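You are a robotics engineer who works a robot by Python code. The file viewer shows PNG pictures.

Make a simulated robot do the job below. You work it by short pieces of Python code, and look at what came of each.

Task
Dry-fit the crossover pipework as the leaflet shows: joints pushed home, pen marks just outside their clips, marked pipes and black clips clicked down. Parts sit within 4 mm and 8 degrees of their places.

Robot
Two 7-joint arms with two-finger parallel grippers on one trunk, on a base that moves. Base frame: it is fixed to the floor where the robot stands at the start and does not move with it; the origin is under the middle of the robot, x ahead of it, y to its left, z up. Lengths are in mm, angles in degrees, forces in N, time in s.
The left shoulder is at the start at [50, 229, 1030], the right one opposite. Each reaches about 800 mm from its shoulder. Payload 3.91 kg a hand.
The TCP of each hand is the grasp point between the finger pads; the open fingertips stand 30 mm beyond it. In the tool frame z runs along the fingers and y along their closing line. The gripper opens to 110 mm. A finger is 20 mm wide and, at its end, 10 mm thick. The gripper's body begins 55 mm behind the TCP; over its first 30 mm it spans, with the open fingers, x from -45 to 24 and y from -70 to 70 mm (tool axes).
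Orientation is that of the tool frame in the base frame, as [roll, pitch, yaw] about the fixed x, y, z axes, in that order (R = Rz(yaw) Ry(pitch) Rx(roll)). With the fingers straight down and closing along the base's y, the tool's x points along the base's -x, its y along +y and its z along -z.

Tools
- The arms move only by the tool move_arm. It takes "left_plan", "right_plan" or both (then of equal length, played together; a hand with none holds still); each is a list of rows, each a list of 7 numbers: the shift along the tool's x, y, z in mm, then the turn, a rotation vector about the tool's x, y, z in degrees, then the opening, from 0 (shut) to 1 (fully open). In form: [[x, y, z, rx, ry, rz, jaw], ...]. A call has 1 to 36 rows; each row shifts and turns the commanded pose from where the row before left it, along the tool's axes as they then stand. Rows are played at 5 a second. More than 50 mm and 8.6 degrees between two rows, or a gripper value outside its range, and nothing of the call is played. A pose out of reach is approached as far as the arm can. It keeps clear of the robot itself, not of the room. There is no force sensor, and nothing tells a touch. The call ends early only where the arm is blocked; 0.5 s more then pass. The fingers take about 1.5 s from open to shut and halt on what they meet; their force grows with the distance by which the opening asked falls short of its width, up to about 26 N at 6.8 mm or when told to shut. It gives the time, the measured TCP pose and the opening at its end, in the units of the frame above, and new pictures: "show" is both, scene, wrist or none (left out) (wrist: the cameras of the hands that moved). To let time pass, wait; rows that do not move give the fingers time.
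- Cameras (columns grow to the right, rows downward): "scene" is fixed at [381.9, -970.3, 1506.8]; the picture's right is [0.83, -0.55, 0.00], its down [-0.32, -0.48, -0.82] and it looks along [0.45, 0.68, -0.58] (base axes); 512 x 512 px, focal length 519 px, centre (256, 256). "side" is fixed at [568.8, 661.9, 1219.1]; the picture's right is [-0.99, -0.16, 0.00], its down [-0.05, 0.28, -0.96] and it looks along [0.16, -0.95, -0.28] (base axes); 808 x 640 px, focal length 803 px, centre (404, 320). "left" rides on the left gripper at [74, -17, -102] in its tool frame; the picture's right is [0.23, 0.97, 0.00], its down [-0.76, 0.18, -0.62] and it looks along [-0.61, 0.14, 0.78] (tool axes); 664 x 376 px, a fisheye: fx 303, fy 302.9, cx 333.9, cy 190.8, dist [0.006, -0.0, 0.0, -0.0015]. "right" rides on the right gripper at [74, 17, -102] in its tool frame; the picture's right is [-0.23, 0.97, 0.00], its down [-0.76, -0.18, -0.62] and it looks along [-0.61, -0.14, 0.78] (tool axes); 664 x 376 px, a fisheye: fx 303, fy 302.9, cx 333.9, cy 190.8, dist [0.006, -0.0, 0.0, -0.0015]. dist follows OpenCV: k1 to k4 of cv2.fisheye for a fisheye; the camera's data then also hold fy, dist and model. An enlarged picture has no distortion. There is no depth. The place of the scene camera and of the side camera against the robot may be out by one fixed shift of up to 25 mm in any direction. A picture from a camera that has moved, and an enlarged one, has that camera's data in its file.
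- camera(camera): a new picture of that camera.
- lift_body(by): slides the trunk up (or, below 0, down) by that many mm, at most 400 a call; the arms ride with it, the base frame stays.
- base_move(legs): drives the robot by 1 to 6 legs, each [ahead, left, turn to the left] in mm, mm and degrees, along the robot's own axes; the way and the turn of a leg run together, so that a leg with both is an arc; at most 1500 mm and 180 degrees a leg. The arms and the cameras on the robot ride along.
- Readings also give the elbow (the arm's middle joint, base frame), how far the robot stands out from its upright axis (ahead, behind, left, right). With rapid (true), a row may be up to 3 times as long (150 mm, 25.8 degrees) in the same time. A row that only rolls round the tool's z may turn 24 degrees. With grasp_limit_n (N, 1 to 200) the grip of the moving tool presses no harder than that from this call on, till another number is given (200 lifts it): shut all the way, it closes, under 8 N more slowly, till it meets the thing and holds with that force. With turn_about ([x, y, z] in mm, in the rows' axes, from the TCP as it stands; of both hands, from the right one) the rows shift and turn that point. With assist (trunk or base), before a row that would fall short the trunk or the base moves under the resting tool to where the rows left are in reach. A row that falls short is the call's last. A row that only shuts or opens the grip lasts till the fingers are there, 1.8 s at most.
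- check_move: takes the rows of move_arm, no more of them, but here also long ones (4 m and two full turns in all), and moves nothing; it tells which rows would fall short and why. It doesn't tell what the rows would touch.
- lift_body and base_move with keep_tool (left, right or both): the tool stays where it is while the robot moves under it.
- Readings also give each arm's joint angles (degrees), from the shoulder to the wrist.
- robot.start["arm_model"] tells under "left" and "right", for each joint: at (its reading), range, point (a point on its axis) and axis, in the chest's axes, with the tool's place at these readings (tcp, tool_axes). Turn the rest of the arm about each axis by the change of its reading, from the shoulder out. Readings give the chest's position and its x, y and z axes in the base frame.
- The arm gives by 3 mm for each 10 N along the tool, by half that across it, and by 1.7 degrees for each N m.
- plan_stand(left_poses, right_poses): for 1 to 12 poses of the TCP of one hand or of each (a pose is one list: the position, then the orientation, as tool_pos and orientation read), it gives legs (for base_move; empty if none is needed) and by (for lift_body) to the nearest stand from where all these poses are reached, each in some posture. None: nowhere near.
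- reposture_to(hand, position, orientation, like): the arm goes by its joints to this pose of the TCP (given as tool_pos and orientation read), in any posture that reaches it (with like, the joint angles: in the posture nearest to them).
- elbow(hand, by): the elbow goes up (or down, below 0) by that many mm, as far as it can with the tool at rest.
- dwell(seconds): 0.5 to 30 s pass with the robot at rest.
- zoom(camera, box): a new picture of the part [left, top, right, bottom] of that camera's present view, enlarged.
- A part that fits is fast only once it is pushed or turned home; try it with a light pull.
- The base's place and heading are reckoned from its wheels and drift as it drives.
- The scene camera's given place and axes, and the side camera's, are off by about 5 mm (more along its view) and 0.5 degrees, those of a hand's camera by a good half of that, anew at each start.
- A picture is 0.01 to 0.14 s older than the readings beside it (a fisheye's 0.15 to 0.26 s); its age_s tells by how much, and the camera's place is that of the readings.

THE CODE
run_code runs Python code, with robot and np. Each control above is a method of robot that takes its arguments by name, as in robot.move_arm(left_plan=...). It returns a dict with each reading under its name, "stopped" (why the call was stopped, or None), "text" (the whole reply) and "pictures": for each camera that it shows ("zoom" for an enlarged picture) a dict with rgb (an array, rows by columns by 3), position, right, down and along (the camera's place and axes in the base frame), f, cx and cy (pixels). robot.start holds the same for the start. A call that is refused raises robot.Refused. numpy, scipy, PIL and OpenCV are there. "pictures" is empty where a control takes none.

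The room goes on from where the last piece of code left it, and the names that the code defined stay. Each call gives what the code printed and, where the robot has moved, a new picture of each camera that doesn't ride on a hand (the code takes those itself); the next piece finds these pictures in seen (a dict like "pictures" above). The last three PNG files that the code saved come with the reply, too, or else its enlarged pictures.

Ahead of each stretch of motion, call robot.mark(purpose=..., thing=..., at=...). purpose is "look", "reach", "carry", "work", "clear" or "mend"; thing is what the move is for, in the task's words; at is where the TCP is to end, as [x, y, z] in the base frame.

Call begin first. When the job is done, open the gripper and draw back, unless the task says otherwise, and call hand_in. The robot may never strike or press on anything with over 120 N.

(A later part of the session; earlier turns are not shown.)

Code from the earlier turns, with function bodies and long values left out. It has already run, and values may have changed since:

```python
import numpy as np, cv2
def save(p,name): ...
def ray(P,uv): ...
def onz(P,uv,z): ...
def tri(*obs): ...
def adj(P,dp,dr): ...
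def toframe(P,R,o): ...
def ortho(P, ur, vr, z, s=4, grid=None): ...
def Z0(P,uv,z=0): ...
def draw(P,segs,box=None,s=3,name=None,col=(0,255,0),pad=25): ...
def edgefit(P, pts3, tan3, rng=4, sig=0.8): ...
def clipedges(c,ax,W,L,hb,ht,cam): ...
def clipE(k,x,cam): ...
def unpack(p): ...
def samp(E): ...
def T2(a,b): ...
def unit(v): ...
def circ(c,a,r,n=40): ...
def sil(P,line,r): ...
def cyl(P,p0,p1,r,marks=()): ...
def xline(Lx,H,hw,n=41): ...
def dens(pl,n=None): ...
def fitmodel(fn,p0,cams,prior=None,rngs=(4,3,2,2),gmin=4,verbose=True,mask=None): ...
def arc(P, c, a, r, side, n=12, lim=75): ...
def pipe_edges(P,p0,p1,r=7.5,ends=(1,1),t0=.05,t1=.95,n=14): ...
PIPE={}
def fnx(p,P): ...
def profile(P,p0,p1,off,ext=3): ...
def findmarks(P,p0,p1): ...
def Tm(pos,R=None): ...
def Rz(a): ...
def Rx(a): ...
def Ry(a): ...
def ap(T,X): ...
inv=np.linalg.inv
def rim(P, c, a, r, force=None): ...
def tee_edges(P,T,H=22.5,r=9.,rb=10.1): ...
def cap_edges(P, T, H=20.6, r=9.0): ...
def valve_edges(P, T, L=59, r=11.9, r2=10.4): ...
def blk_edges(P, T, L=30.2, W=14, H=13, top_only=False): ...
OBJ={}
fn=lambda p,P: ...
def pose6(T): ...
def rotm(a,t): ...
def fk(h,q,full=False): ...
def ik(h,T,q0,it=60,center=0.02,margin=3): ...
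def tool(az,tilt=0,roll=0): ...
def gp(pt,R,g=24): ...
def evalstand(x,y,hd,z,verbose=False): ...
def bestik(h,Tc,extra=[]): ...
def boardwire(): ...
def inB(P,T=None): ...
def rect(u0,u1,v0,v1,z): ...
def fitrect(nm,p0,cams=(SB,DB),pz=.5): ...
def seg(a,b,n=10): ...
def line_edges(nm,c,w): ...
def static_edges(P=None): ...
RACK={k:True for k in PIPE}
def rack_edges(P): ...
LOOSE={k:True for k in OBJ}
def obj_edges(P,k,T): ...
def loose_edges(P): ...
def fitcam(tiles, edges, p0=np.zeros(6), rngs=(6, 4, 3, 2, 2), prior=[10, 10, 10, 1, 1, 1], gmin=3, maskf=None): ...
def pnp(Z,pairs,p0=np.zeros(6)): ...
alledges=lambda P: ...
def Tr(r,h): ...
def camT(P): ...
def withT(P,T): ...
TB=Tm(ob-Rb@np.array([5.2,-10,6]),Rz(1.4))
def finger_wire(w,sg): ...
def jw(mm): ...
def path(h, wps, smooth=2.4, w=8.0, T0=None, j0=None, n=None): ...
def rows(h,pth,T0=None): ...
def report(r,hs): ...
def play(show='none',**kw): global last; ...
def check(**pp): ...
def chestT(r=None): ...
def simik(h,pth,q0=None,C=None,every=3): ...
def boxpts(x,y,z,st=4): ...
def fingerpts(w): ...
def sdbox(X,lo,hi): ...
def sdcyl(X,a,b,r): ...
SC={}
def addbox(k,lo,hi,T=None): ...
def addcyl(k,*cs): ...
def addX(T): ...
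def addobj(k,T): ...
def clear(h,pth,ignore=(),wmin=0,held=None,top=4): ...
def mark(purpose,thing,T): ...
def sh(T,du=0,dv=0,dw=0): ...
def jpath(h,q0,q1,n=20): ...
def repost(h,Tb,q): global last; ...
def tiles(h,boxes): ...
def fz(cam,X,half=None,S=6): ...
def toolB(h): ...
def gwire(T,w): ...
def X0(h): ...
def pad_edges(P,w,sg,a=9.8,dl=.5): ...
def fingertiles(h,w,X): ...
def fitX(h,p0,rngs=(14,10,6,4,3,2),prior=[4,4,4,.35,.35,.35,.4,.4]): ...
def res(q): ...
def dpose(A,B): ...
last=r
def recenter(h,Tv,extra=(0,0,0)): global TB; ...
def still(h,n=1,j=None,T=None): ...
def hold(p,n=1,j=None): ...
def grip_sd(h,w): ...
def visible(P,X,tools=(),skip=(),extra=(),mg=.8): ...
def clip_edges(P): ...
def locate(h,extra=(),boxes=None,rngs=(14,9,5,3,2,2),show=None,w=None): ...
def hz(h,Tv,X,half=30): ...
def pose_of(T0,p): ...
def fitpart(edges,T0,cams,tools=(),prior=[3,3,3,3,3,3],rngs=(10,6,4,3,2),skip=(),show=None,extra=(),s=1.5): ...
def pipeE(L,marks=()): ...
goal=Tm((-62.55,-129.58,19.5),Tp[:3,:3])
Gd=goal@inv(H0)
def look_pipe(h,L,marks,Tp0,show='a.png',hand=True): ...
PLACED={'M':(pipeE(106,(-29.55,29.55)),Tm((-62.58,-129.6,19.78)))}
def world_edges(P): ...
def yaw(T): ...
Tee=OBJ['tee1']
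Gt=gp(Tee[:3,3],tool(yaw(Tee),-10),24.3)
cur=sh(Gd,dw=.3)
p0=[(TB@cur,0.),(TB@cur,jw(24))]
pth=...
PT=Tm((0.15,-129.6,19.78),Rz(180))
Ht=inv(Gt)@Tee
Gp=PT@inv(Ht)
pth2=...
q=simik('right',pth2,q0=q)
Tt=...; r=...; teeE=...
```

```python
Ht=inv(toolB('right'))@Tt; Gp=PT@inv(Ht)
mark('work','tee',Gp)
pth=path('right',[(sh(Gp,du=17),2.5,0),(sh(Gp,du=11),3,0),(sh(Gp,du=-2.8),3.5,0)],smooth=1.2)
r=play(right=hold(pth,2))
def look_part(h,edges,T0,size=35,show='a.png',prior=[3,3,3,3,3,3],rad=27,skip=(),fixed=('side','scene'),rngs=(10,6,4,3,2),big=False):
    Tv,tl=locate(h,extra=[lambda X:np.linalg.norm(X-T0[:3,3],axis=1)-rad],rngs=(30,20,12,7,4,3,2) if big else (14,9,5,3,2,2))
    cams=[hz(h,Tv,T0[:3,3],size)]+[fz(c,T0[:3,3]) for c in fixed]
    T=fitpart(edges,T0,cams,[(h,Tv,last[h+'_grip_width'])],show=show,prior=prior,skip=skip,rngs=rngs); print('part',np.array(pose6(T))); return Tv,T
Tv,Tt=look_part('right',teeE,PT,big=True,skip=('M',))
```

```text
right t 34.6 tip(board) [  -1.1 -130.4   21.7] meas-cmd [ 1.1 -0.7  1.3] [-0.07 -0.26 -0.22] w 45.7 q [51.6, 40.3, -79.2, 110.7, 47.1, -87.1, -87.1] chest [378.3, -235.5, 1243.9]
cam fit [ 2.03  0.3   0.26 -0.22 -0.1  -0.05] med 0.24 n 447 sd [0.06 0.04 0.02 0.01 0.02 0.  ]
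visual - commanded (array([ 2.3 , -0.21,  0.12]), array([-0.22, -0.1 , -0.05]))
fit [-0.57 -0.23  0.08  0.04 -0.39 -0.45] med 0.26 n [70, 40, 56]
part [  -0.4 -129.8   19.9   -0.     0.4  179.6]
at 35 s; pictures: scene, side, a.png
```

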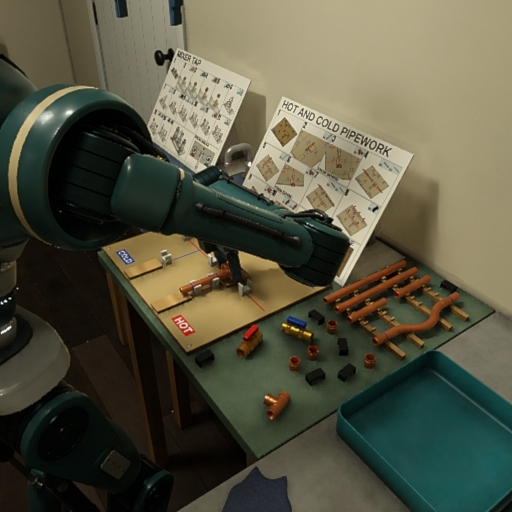

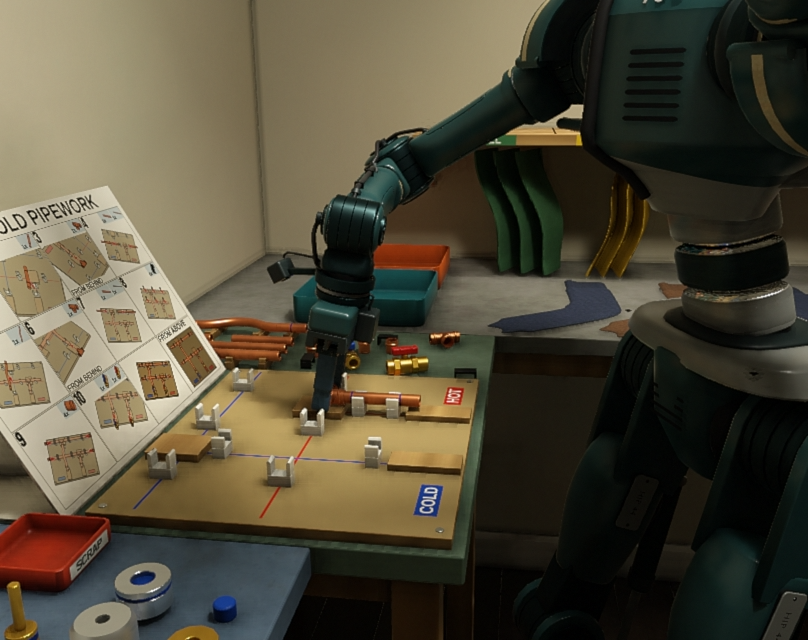

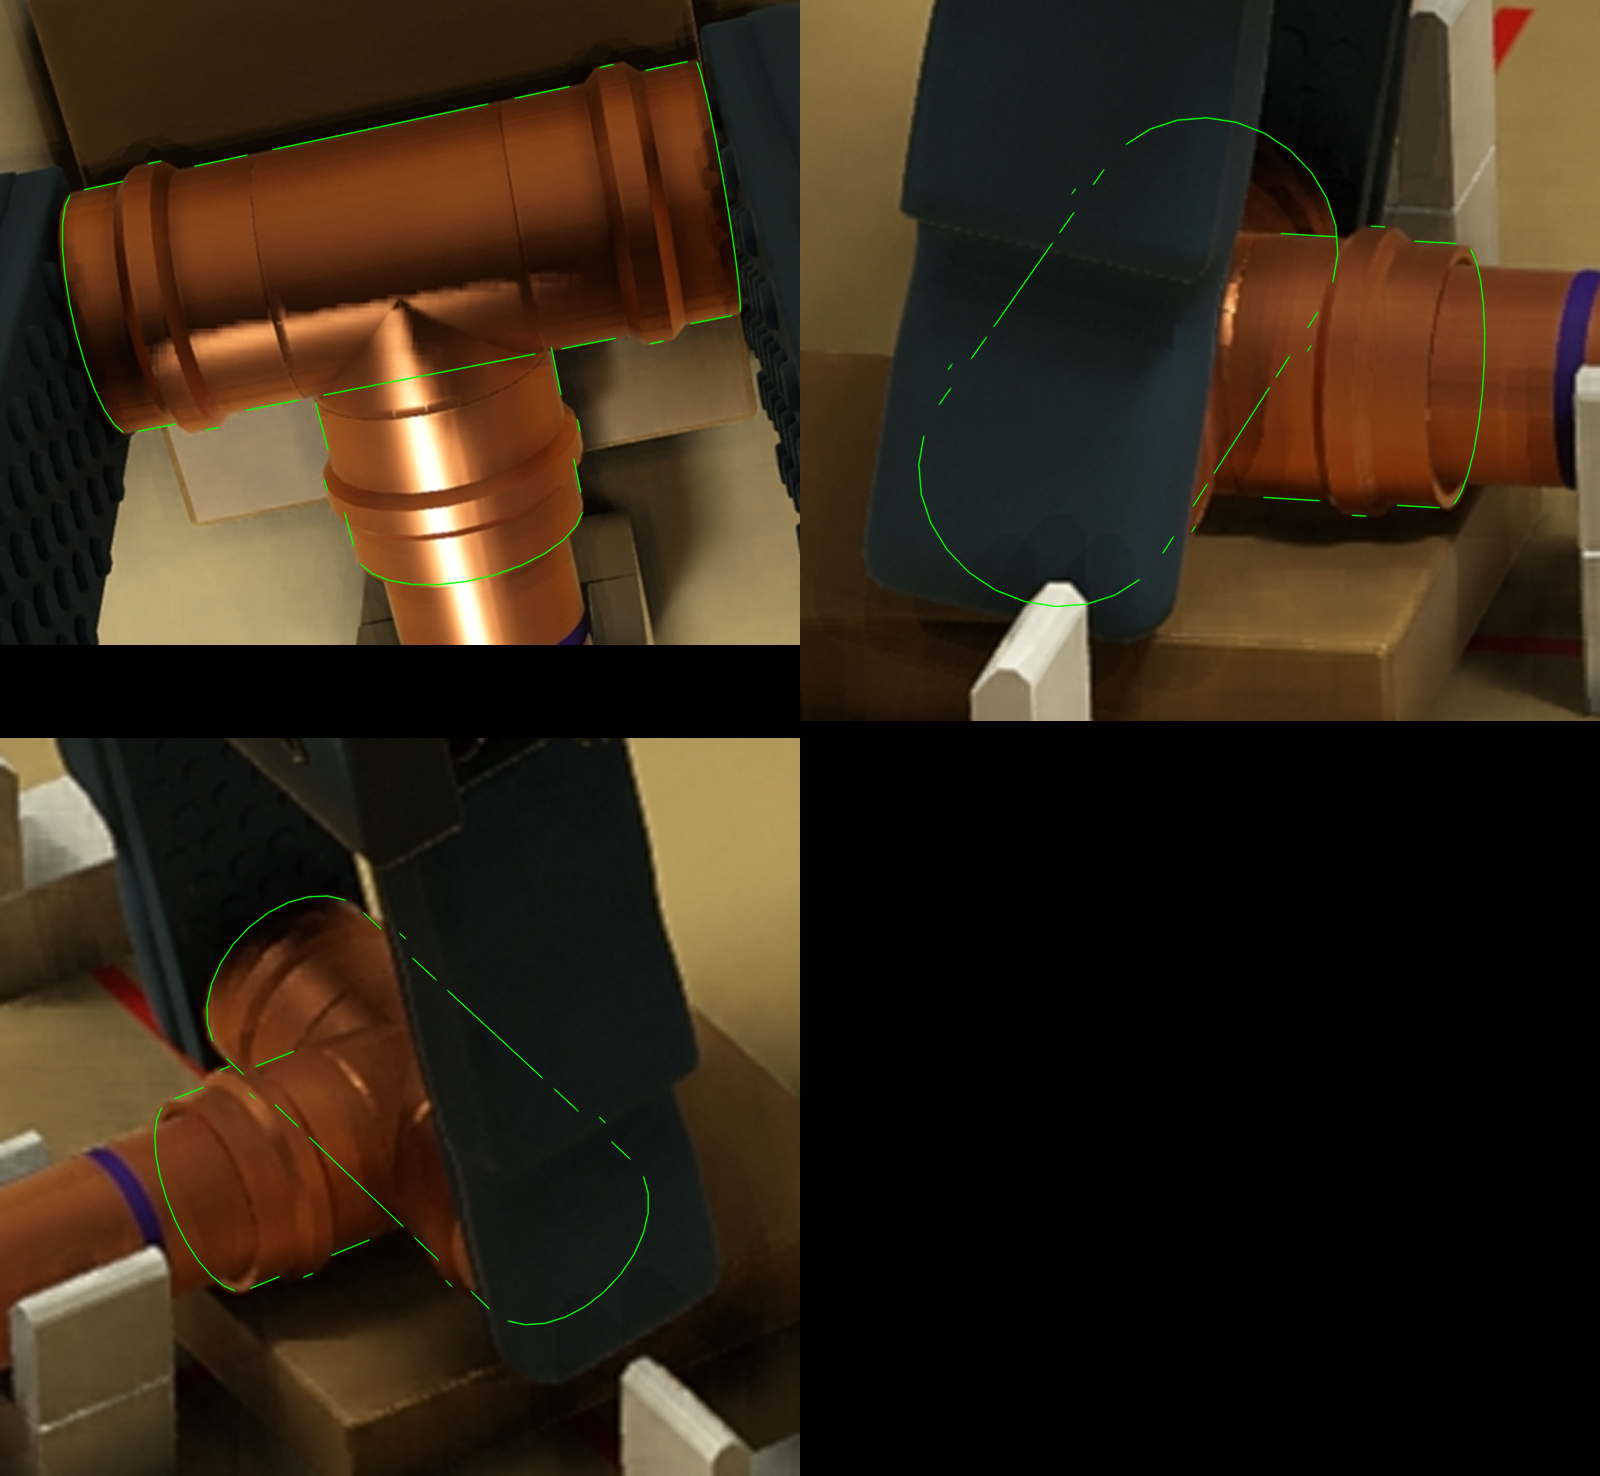

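```python
r=play(right=hold(path('right',[(sh(Gp,du=0.9),2.5,0)],smooth=1),2))
Tv,Tt=look_part('right',teeE,Tt,skip=('M',),show=None)
Tp=look_pipe('right',106,(-29.55,29.55),PLACED['M'][1],show=None)
```

```text
right t 35.7 tip(board) [   0.8 -129.3   22. ] meas-cmd [-0.6  0.5  1.7] [-0.08  0.04 -0.22] w 45.7 q [51.7, 40.3, -79.1, 110.2, 47.6, -86.9, -87.6] chest [377.8, -235.5, 1243.9]
cam fit [ 0.17  0.44 -0.14 -0.22  0.26  0.01] med 0.24 n 421 sd [0.06 0.05 0.03 0.01 0.02 0.  ]
visual - commanded (array([-0.46, -0.11,  0.01]), array([-0.22,  0.26,  0.01]))
fit [ 0.99  0.12 -0.01 -0.1  -0.04  0.07] med 0.25 n [75, 45, 59]
part [   0.6 -129.7   19.8    0.1    0.4  179.6]
fit [ 0.   -0.03 -0.04 -0.   -0.   -0.01] med 0.26 n [96, 100]
[ -62.6 -129.6   19.7    0.    -0.    -0. ]
at 36 s; pictures: scene, side, 163_zoom.png, 164_zoom.png, 165_zoom.png
```

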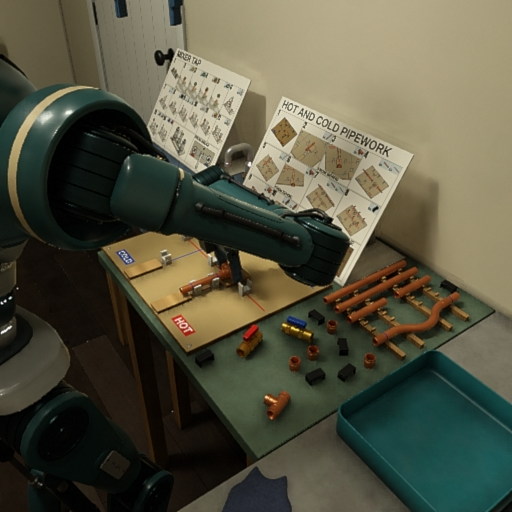

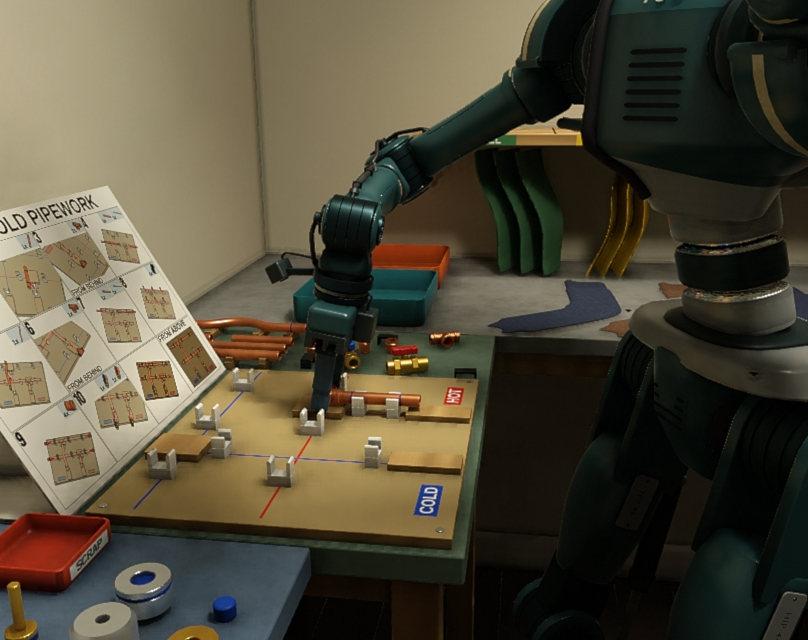

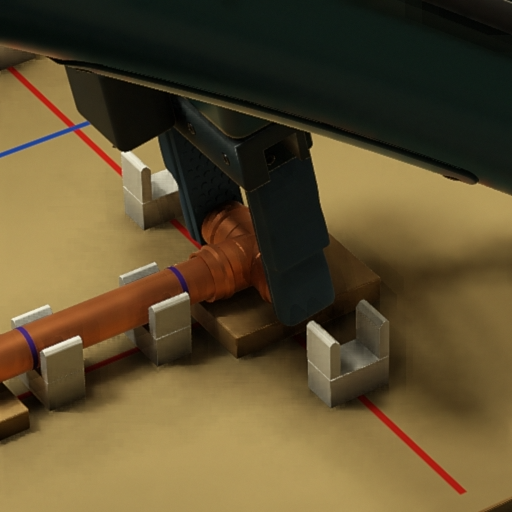

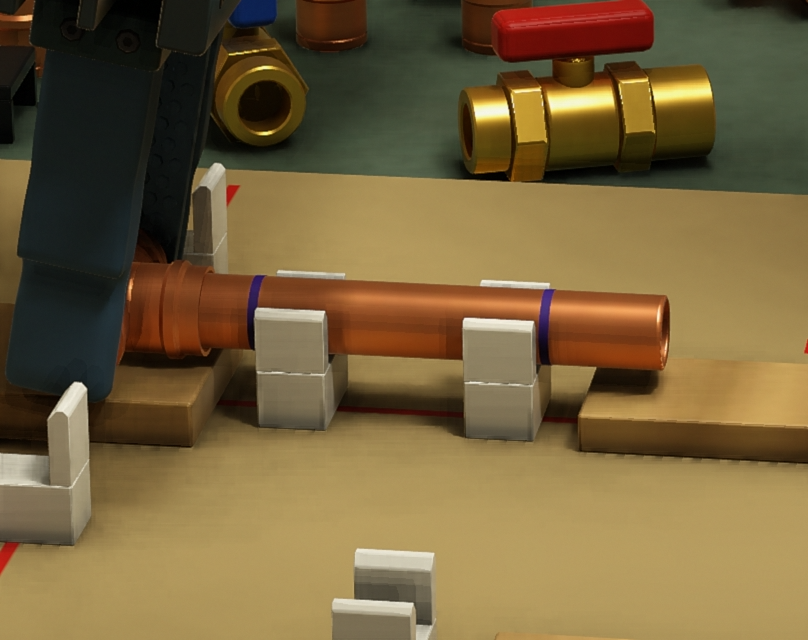

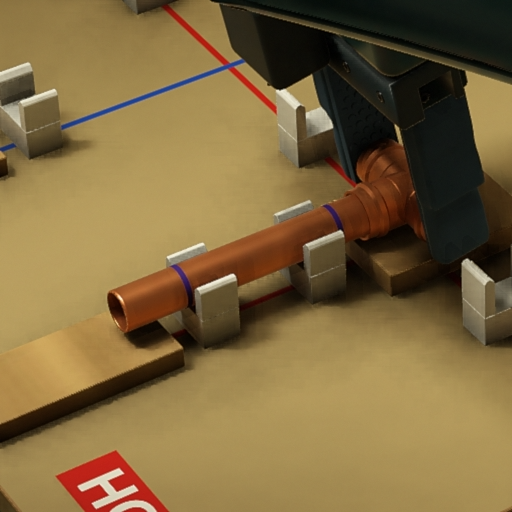

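```python
r=play(right=hold(path('right',[(sh(Gp,du=2.2),2.5,0)],smooth=1),2))
Tv,Tt=look_part('right',teeE,Tt,skip=('M',),show=None)
save(fz('side',Tt[:3,3]),'a.png')
```

```text
right t 36.6 tip(board) [   3.2 -130.7   21.5] meas-cmd [ 0.5 -1.   1.2] [-0.08 -0.06 -0.22] w 45.7 q [51.8, 40.4, -79.1, 110.1, 47.6, -86.7, -87.7] chest [377.8, -235.4, 1243.9]
cam fit [-0.   -0.08 -0.07 -0.19  0.21  0.  ] med 0.25 n 420 sd [0.06 0.05 0.03 0.01 0.02 0.  ]
visual - commanded (array([-0.5 , -0.53,  0.05]), array([-0.19,  0.21,  0.  ]))
fit [ 1.26 -0.42 -0.1   0.24  0.39 -0.08] med 0.26 n [68, 46, 58]
part [   1.8 -130.1   19.7   -0.2    0.   179.5]
at 37 s; pictures: scene, side, a.png
```

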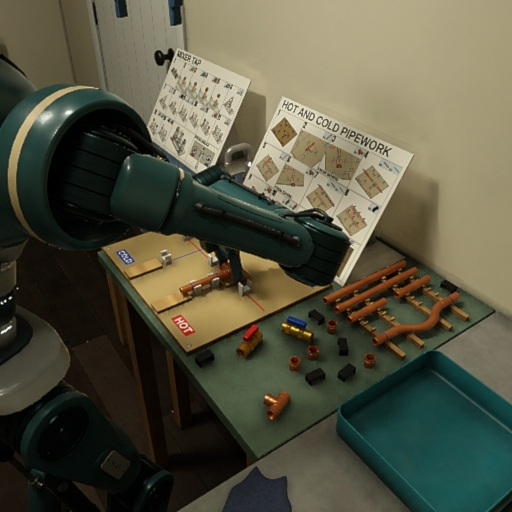

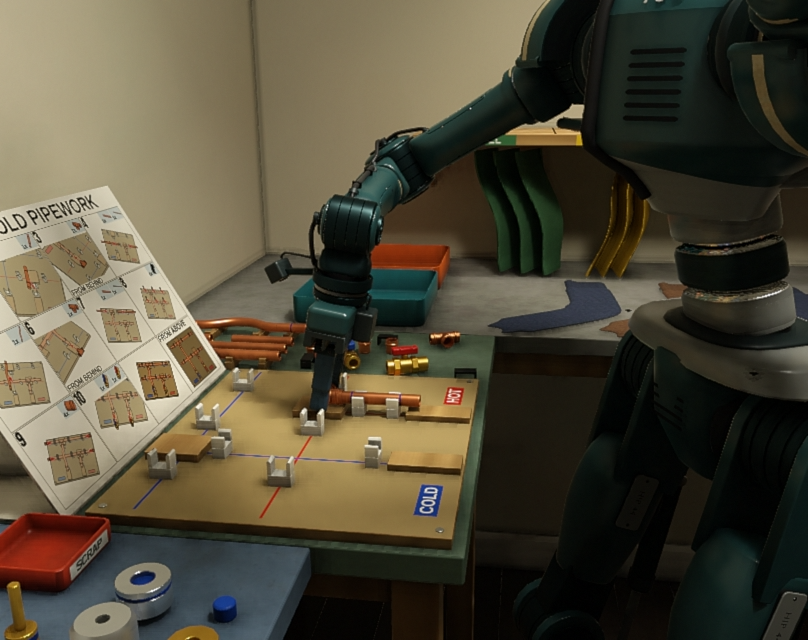

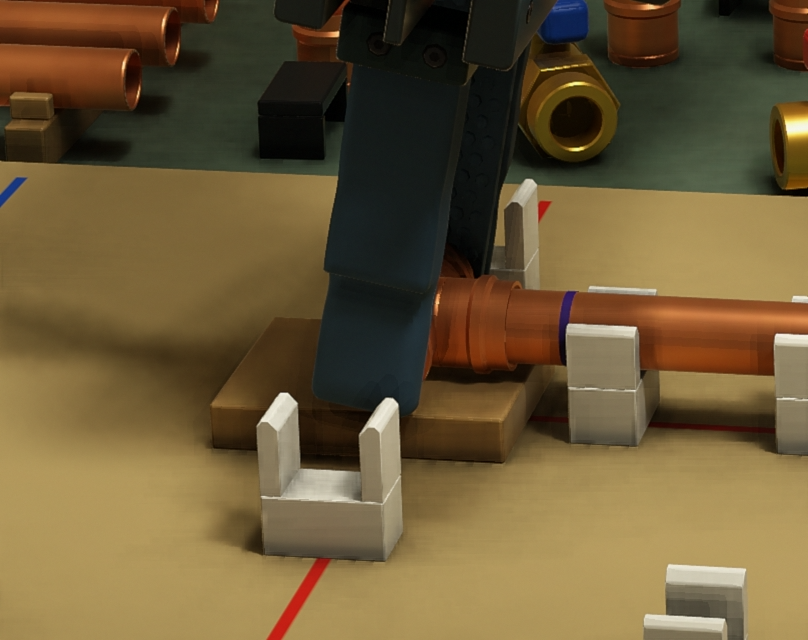

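```python
mark('mend','tee',Gp)
r=play(right=hold(path('right',[(sh(Gp,du=17),5,0)],smooth=1),2))
Tv,Tt=look_part('right',teeE,sh(PT,du=17),skip=('M',),show=None)
Ht=inv(toolB('right'))@Tt; Gp=PT@inv(Ht)
r=play(right=hold(path('right',[(sh(Gp,du=12),3,0),(sh(Gp,du=2),4,0)],smooth=1),2))
Tv,Tt=look_part('right',teeE,sh(PT,du=2.5),skip=('M',),show=None)
r=play(right=hold(path('right',[(sh(Gp,du=-4.8),3,0)],smooth=1),3))
Tv,Tt=look_part('right',teeE,PT,skip=('M',),show=None,big=True)
Tp=look_pipe('right',106,(-29.55,29.55),PLACED['M'][1],show='a.png')
```

```text
right t 37.9 tip(board) [  16.1 -129.1   20.7] meas-cmd [-1.3  0.6  0.4] [ 0.02  0.04 -0.2 ] w 45.7 q [52.5, 40.2, -78.5, 107.5, 48.7, -85.7, -90.1] chest [377.6, -235.4, 1244.0]
cam fit [ 0.24  0.85 -0.25 -0.14  0.31  0.06] med 0.25 n 416 sd [0.07 0.06 0.03 0.01 0.02 0.01]
visual - commanded (array([-0.53,  0.46, -0.03]), array([-0.14,  0.31,  0.06]))
fit [-0.49  0.55  0.1  -0.47 -0.62 -0.13] med 0.25 n [81, 46, 56]
part [  16.7 -129.    19.9    0.5    0.6  179.9]
right t 39.4 tip(board) [   4.1 -130.7   19.8] meas-cmd [ 1.1 -0.4 -0.4] [-0.15 -0.18  0.32] w 45.7 q [51.7, 40.7, -78.8, 109.9, 48.1, -86.1, -88.7] chest [377.8, -235.3, 1244.0]
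cam fit [ 0.98  1.22  0.27 -0.33 -0.11  0.35] med 0.23 n 415 sd [0.06 0.05 0.03 0.01 0.02 0.  ]
visual - commanded (array([1.16, 0.13, 0.08]), array([-0.33, -0.11,  0.35]))
fit [ 1.08 -0.45 -0.1   0.51  0.32 -0.  ] med 0.27 n [71, 44, 54]
part [   3.7 -130.    19.7   -0.5   -0.3  180. ]
right t 40.9 tip(board) [  -0.4 -130.5   20.5] meas-cmd [ 3.3 -0.2  0.3] [-0.15 -0.48 -0.08] w 45.7 q [51.4, 40.7, -79.0, 110.9, 47.4, -86.5, -87.6] chest [379.1, -235.5, 1243.1]
cam fit [ 2.79  0.73  0.65 -0.26 -0.42  0.11] med 0.24 n 446 sd [0.05 0.05 0.02 0.01 0.02 0.  ]
visual - commanded (array([3.76, 0.01, 0.23]), array([-0.26, -0.42,  0.11]))
fit [-0.6  -0.58  0.09  0.73 -0.16 -0.26] med 0.26 n [69, 38, 55]
part [  -0.5 -130.2   19.9   -0.7    0.2  179.7]
fit [ 0.02 -0.04 -0.02  0.   -0.06 -0.09] med 0.24 n [89, 95]
[ -62.6 -129.6   19.8    0.    -0.1   -0.1]
at 41 s; pictures: scene, side, a.png
```

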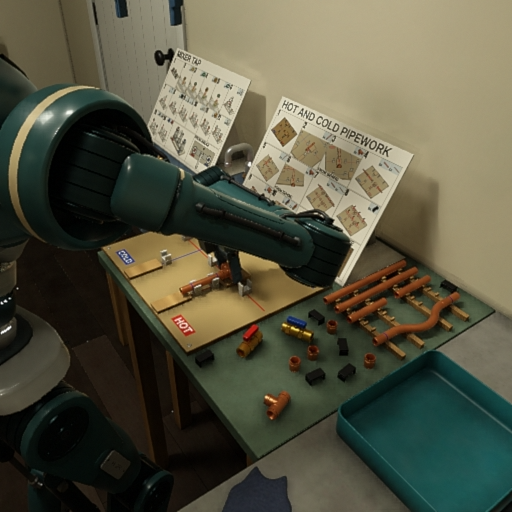

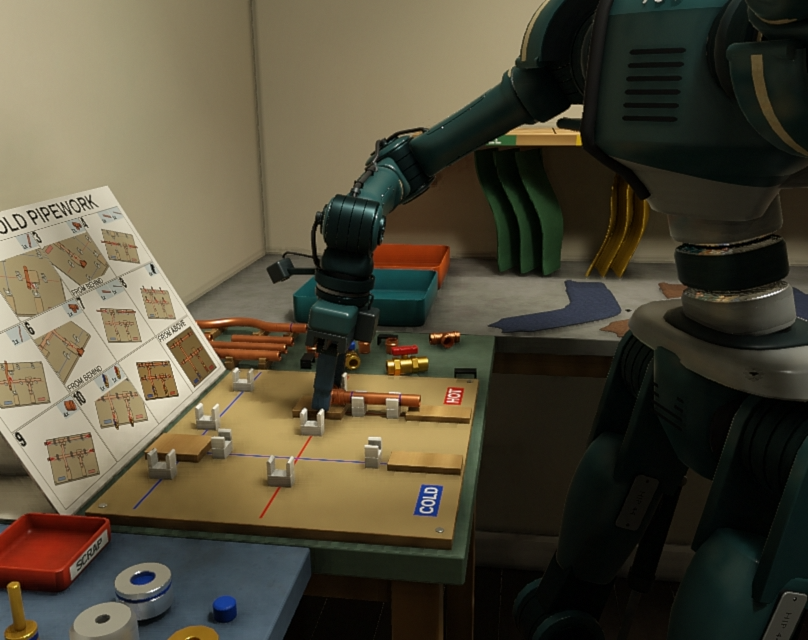

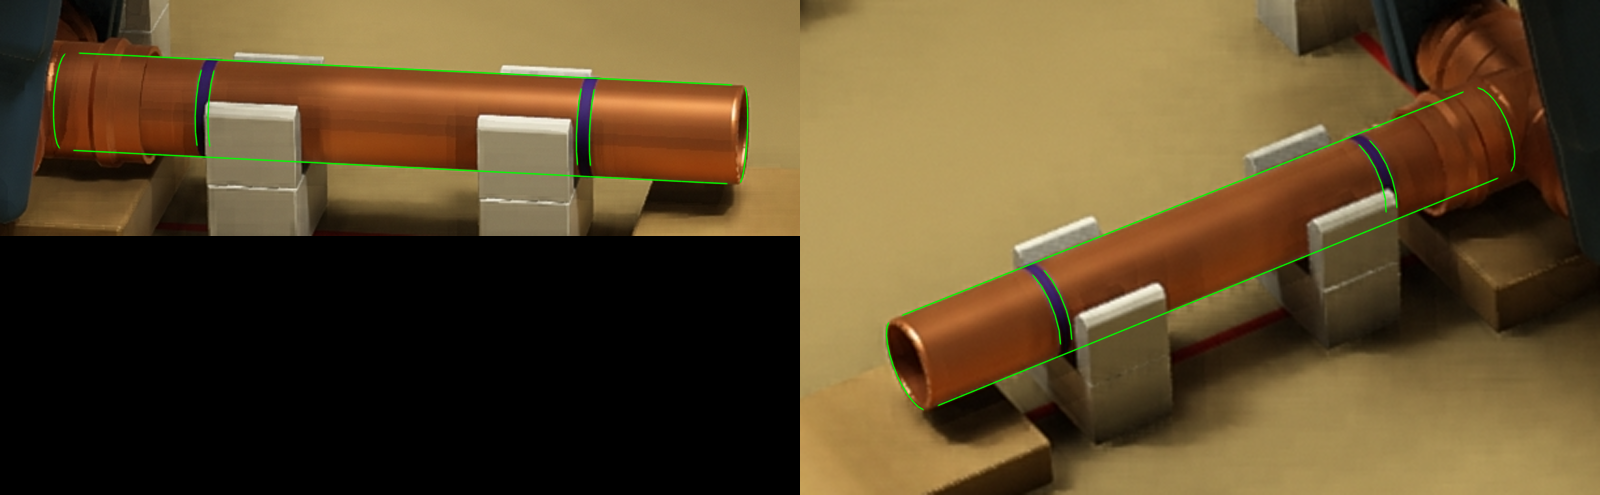

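```python
mark('work','tee',Gp)
r=play(right=hold(path('right',[(sh(Gp,du=0.8),2.5,0)],smooth=1),2))
Tv,Tt=look_part('right',teeE,PT,skip=('M',),show='a.png')
```

```text
right t 42.2 tip(board) [  -0.3 -130.4   20.4] meas-cmd [-2.  -0.1  0.2] [-0.16  0.02  0.22] w 45.7 q [51.5, 40.7, -78.9, 110.4, 48.1, -86.3, -88.3] chest [377.6, -235.9, 1243.9]
cam fit [-1.45  1.12  0.07 -0.33  0.09  0.3 ] med 0.24 n 421 sd [0.06 0.05 0.02 0.01 0.02 0.  ]
visual - commanded (array([-1.76,  0.07,  0.06]), array([-0.33,  0.09,  0.3 ]))
fit [-0.53 -0.47 -0.16  0.11  0.59  0.12] med 0.23 n [70, 38, 58]
part [  -0.4 -130.1   19.6   -0.1   -0.6 -179.9]
at 42 s; pictures: scene, side, a.png
```

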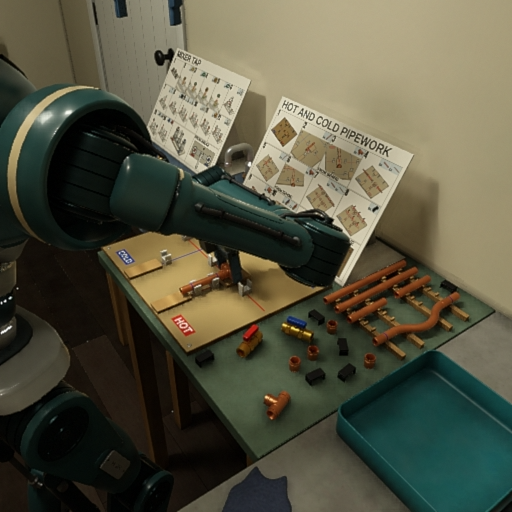

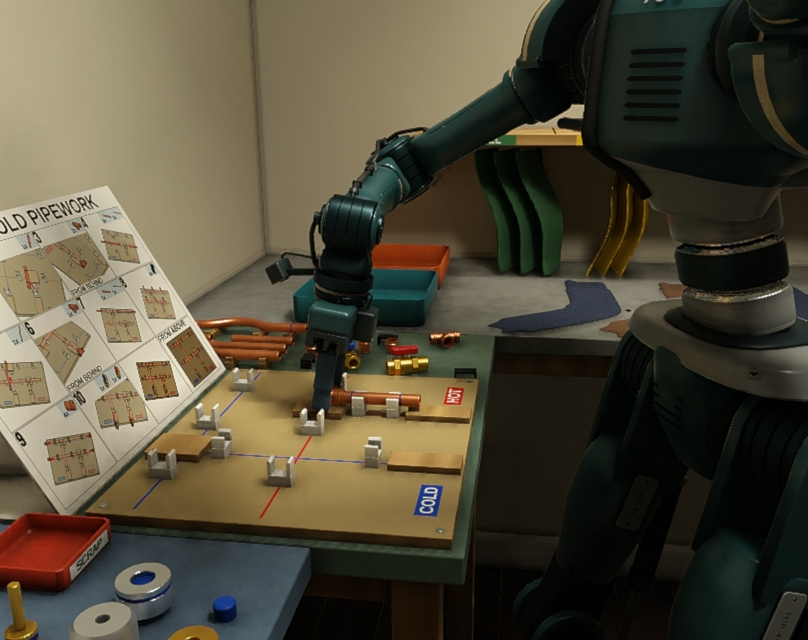

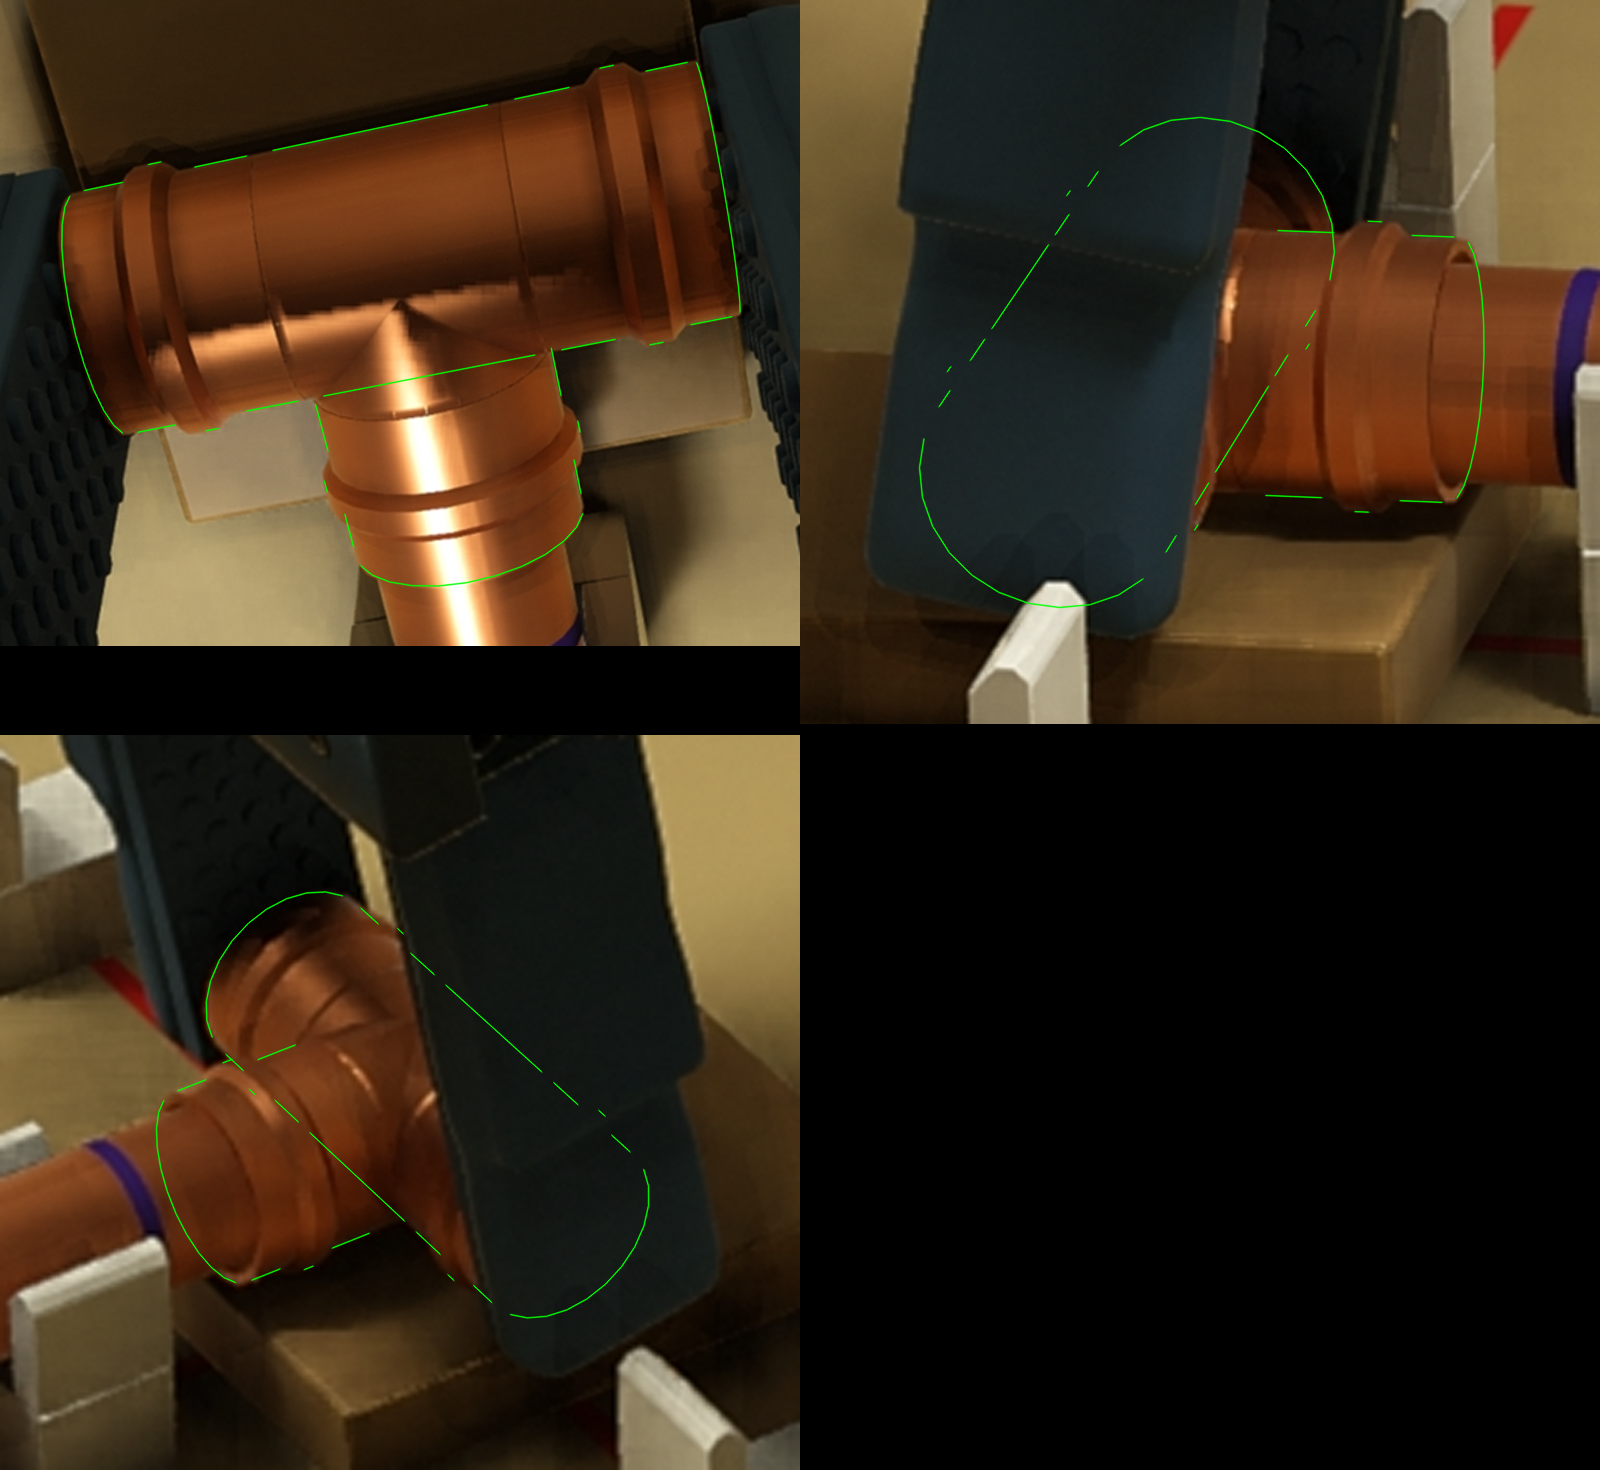

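```python
TeeH=Tm((-0.4,-130.05,19.7),Rz(180)); addobj('teeH',TeeH); PLACED['teeH']=(teeE,TeeH)
def give(Tt,F):
    R=Tt[:3,:3]; F=np.array(F,float); d=R@(np.array([.167,.167,.3])*(R.T@F)); return sh(Tt,*d)
def pipepts(T,L): return ap(T,np.concatenate([circ((s,0,0),(1,0,0),7.5,12) for s in np.linspace(-L/2,L/2,int(L/7))]))
def pipeT(k): q=PIPE[k]; return Tm(((q[0]+q[1])/2,(q[2]+q[3])/2,7.35),Rz(np.degrees(np.arctan2(q[3]-q[2],q[1]-q[0]))))
cur=sh(Gp,du=-.5)
p0=[(TB@cur,0.),(TB@cur,jw(54))]
Ts=pipeT('S2'); Gs=gp((250.3,Ts[1,3],7.35),tool(0,28),24); Hs=inv(Gs)@Ts
via=Tm((110,-260,135),tool(90,10))
pth=path('right',[(sh(cur,dw=45),18,jw(54)),(via,45,jw(22)),(sh(Gs,du=-22,dw=50),45,jw(22)),(sh(Gs,du=-8,dw=18),16,jw(22)),(Gs,8,jw(22))],T0=p0[-1][0],j0=p0[-1][1])
clear('right',p0[1:]+pth,top=7); check(right=p0+pth); q=simik('right',pth,every=6)
PS=Tm((-0.15,-139.2-47.75,19.6),Rz(90)); Gq=PS@inv(Hs)
pth2=path('right',[(sh(Gs,dw=22),11,0),(sh(Gs,du=-15,dw=75),30,0),(sh(Gq,du=10,dv=-25,dw=60),45,0),(sh(Gq,dv=-18,dw=17),15,0)],T0=TB@Gs,j0=0)
clear('right',pth2,held=pipepts(Hs,95.5),wmin=15,ignore=('S2','stops265','stops315','rail265','rail315'),top=6); q=simik('right',pth2,q0=q,every=6); print(len(pth),len(pth2))
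```

```text
clearance: [('finger', 'stops265', 1.0, 33), ('finger', 'S2', 3.5, 32), ('finger', 'teeH', 3.8, 0), ('finger', 'bH', 4.1, 0), ('finger', 'rail265', 5.3, 33), ('finger', 'L2', 6.0, 32), ('finger', 'table', 9.6, 33)]
35 rows: every row is in reach
5 [ 57  47 -75 113  59 -89 -76] e0
11 [ 56  59 -66 106  73 -83 -50] e0
17 [ 52  67 -61  99  77 -72 -19] e0
23 [ 44  70 -58  94  61 -58  26] e0
29 [ 40  62 -57  80  49 -54  47] e0
32 [ 40  59 -56  77  49 -52  46] e0
clearance: [('held', 'hR', 1.4, 20), ('held', 'leaflet', 1.7, 8), ('held', 'teeH', 4.1, 20), ('finger', 'L2', 9.5, 1), ('finger', 'table', 12.0, 0), ('held', 'table', 14.5, 0)]
5 [ 40  70 -53  93  55 -58  43] e0
11 [ 33  81 -55 111  74 -45   0] e0
17 [ 29  79 -56 118  85 -48 -36] e0
20 [ 26  76 -57 116  81 -46 -35] e0
33 21
at 42 s; pictures: scene, side
```

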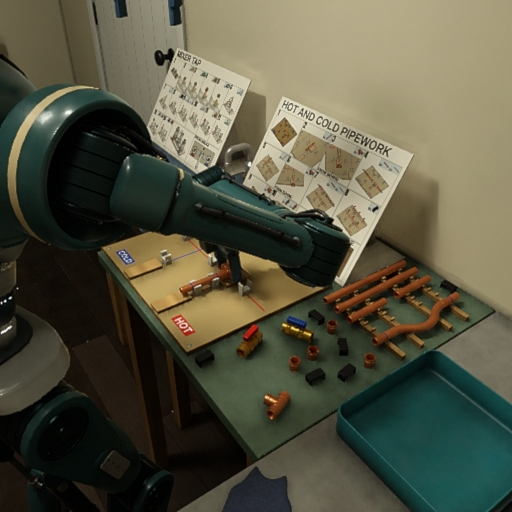

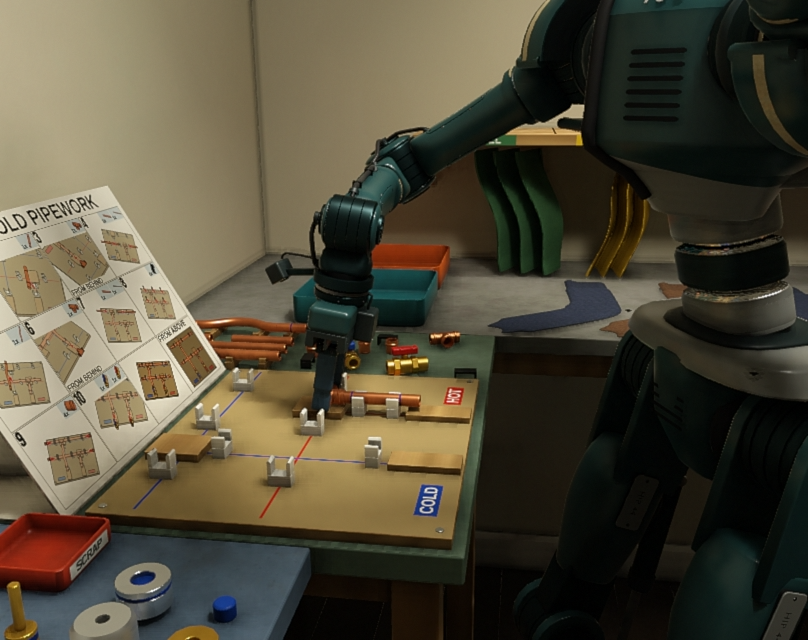

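```python
pth=path('right',[(sh(cur,dw=45),18,jw(54)),(via,45,jw(22)),(sh(Gs,du=-22,dw=50),45,jw(22)),(sh(Gs,du=-9,dw=20),16,jw(22))],T0=p0[-1][0],j0=p0[-1][1])
mark('clear','tee',cur); play(right=p0)
mark('reach','short pipe',Gs); r=play(right=hold(pth,2))
Tv,tl=locate('right',show='a.png'); recenter('right',Tv)
```

```text
right t 43.1 tip(board) [   0.5 -130.8   18.2] meas-cmd [ 0.  -0.5 -2. ] [-0.26  0.01  0.21] w 53.6 q [51.4, 40.6, -79.0, 110.3, 48.0, -86.3, -88.2] chest [377.9, -236.2, 1243.8]
right t 49.6 tip(board) [ 242.  -371.7   28.6] meas-cmd [0.9 0.2 1.3] [-0.18  0.3  -0.09] w 22.3 q [34.2, 59.9, -47.0, 81.5, 47.0, -57.5, 44.7] chest [377.4, -236.2, 1246.6]
cam fit [ 1.   -0.56 -1.04 -0.09  0.17  0.25] med 0.25 n 271 sd [0.07 0.07 0.06 0.03 0.02 0.01]
visual - commanded (array([ 0.82, -0.14, -1.39]), array([-0.09,  0.17,  0.25]))
shift [ 0.82 -0.14 -1.39]
at 50 s; pictures: scene, side, a.png
```

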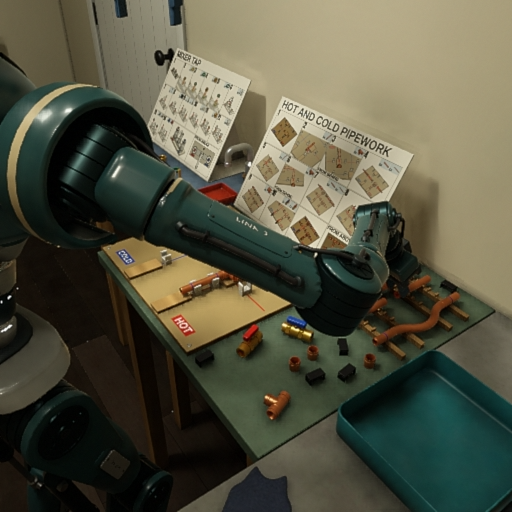

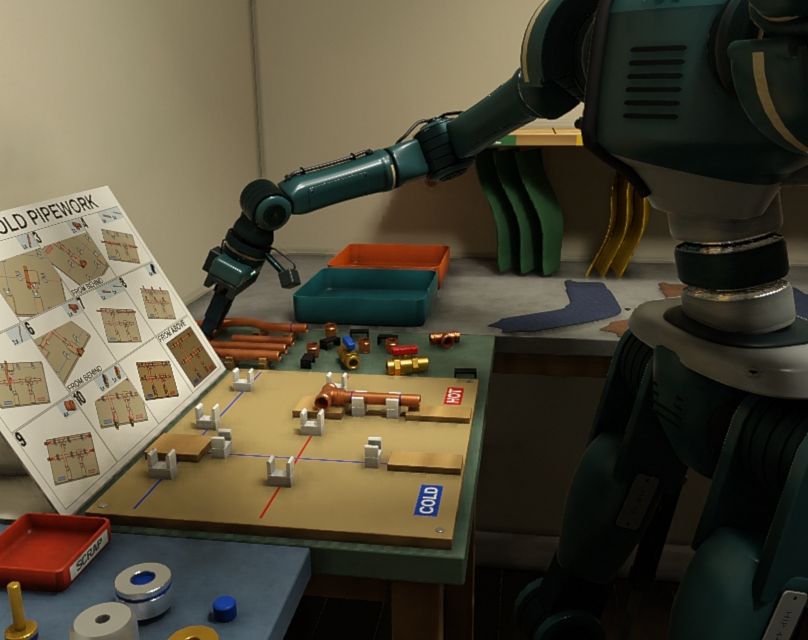

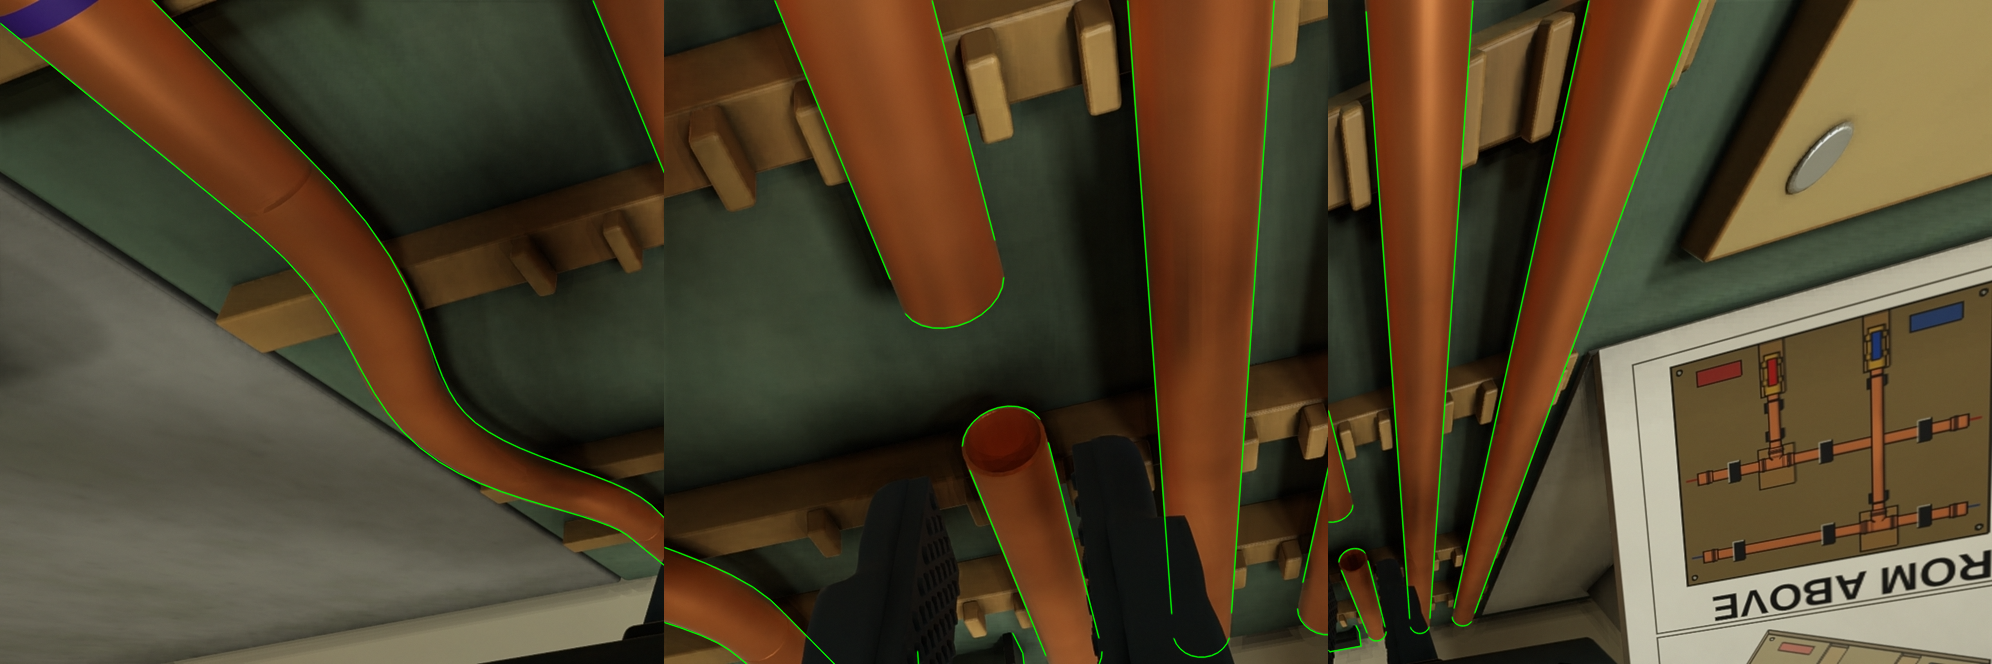

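```python
TeeH=fitpart(teeE,TeeH,[fz('side',TeeH[:3,3]),fz('scene',TeeH[:3,3])],skip=('teeH','M'),prior=[1,1,1,1,1,1],rngs=(4,3,2)); print(np.array(pose6(TeeH))); PLACED['teeH']=(teeE,TeeH)
def grasp(h,G,thing,v=8,j=None):
    mark('reach',thing,G); pth=path(h,[(G,v,j)],smooth=1.5); r=play(**{h:hold(hold(pth),1,0.)}); return r[h+'_grip_width']
w=grasp('right',Gs,'short pipe')
if 12<w<16:
    del SC['S2']; RACK['S2']=False
    via=Tm((130,-375,125),tool(25,28))
    pth2=path('right',[(sh(Gs,dw=22),11,0),(sh(Gs,du=-20,dw=70),30,0),(via,45,0),(sh(Gq,du=10,dv=-25,dw=55),45,0),(sh(Gq,dv=-19,dw=18),15,0)])
    clear('right',pth2[1:],held=pipepts(Hs,95.5),wmin=15,top=6)
    mark('carry','short pipe',Gq); r=play(right=hold(pth2,2))
    def look_held_pipe(h,H,L,show='a.png',marks=(),fixed=('side','scene')):
        Tc=toolB(h)@H
        Tv,tl=locate(h,extra=[lambda X:sdcyl(X,ap(Tc,(-L/2,0,0)),ap(Tc,(L/2,0,0)),9)]); T0=Tv@H
        cams=[hz(h,Tv,ap(Tv,(0,0,24)),45)]+[fz(c,T0[:3,3],half=max(L/2+10,60)) for c in fixed]
        ax=np.abs(T0[:3,0]); pr=np.where(ax>.7,.01,3)
        T=fitpart(pipeE(L,marks),T0,cams,[(h,Tv,15)],show=show,prior=[3,3,3,*pr]); print('ends',ap(T,(-L/2,0,0)).round(2),ap(T,(L/2,0,0)).round(2)); return Tv,T
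    Tv,Tp=look_held_pipe('right',Hs,95.5); recenter('right',Tv)
```

```text
fit [ 0.03 -0.   -0.04  0.1   0.22  0.01] med 0.24 n [87, 55]
[  -0.4 -130.1   19.7   -0.1   -0.2 -180. ]
right t 51.4 tip(board) [ 249.9 -371.7    6.4] meas-cmd [-0.3  0.2 -0.9] [-0.1   0.3   0.05] w 13.4 q [34.4, 57.2, -47.5, 76.9, 46.4, -55.1, 42.9] chest [377.5, -236.1, 1246.6]
clearance: [('held', 'hR', 2.4, 18), ('held', 'stops315', 4.1, 0), ('held', 'stops265', 4.1, 0), ('held', 'teeH', 5.2, 18), ('finger', 'stops265', 9.1, 0), ('held', 'rail315', 9.1, 0)]
right t 55.9 tip(board) [  -1.9 -247.4   36.3] meas-cmd [-1.7 -0.6 -1.2] [-0.2   0.08 -0.01] w 13.5 q [22.5, 76.0, -53.1, 116.7, 80.4, -46.4, -35.3] chest [377.4, -236.2, 1246.8]
cam fit [-1.29 -1.75 -0.03  0.07  0.13  0.25] med 0.24 n 449 sd [0.06 0.03 0.05 0.02 0.01 0.01]
visual - commanded (array([-2.  , -1.59,  0.07]), array([0.07, 0.13, 0.25]))
fit [ 0.03  0.74  0.6   0.55  0.   -0.06] med 0.24 n [33, 74, 19]
ends [  -2.13 -254.55   37.81] [  -2.45 -159.05   38.83]
shift [-2.   -1.59  0.07]
at 56 s; pictures: scene, side, a.png
```

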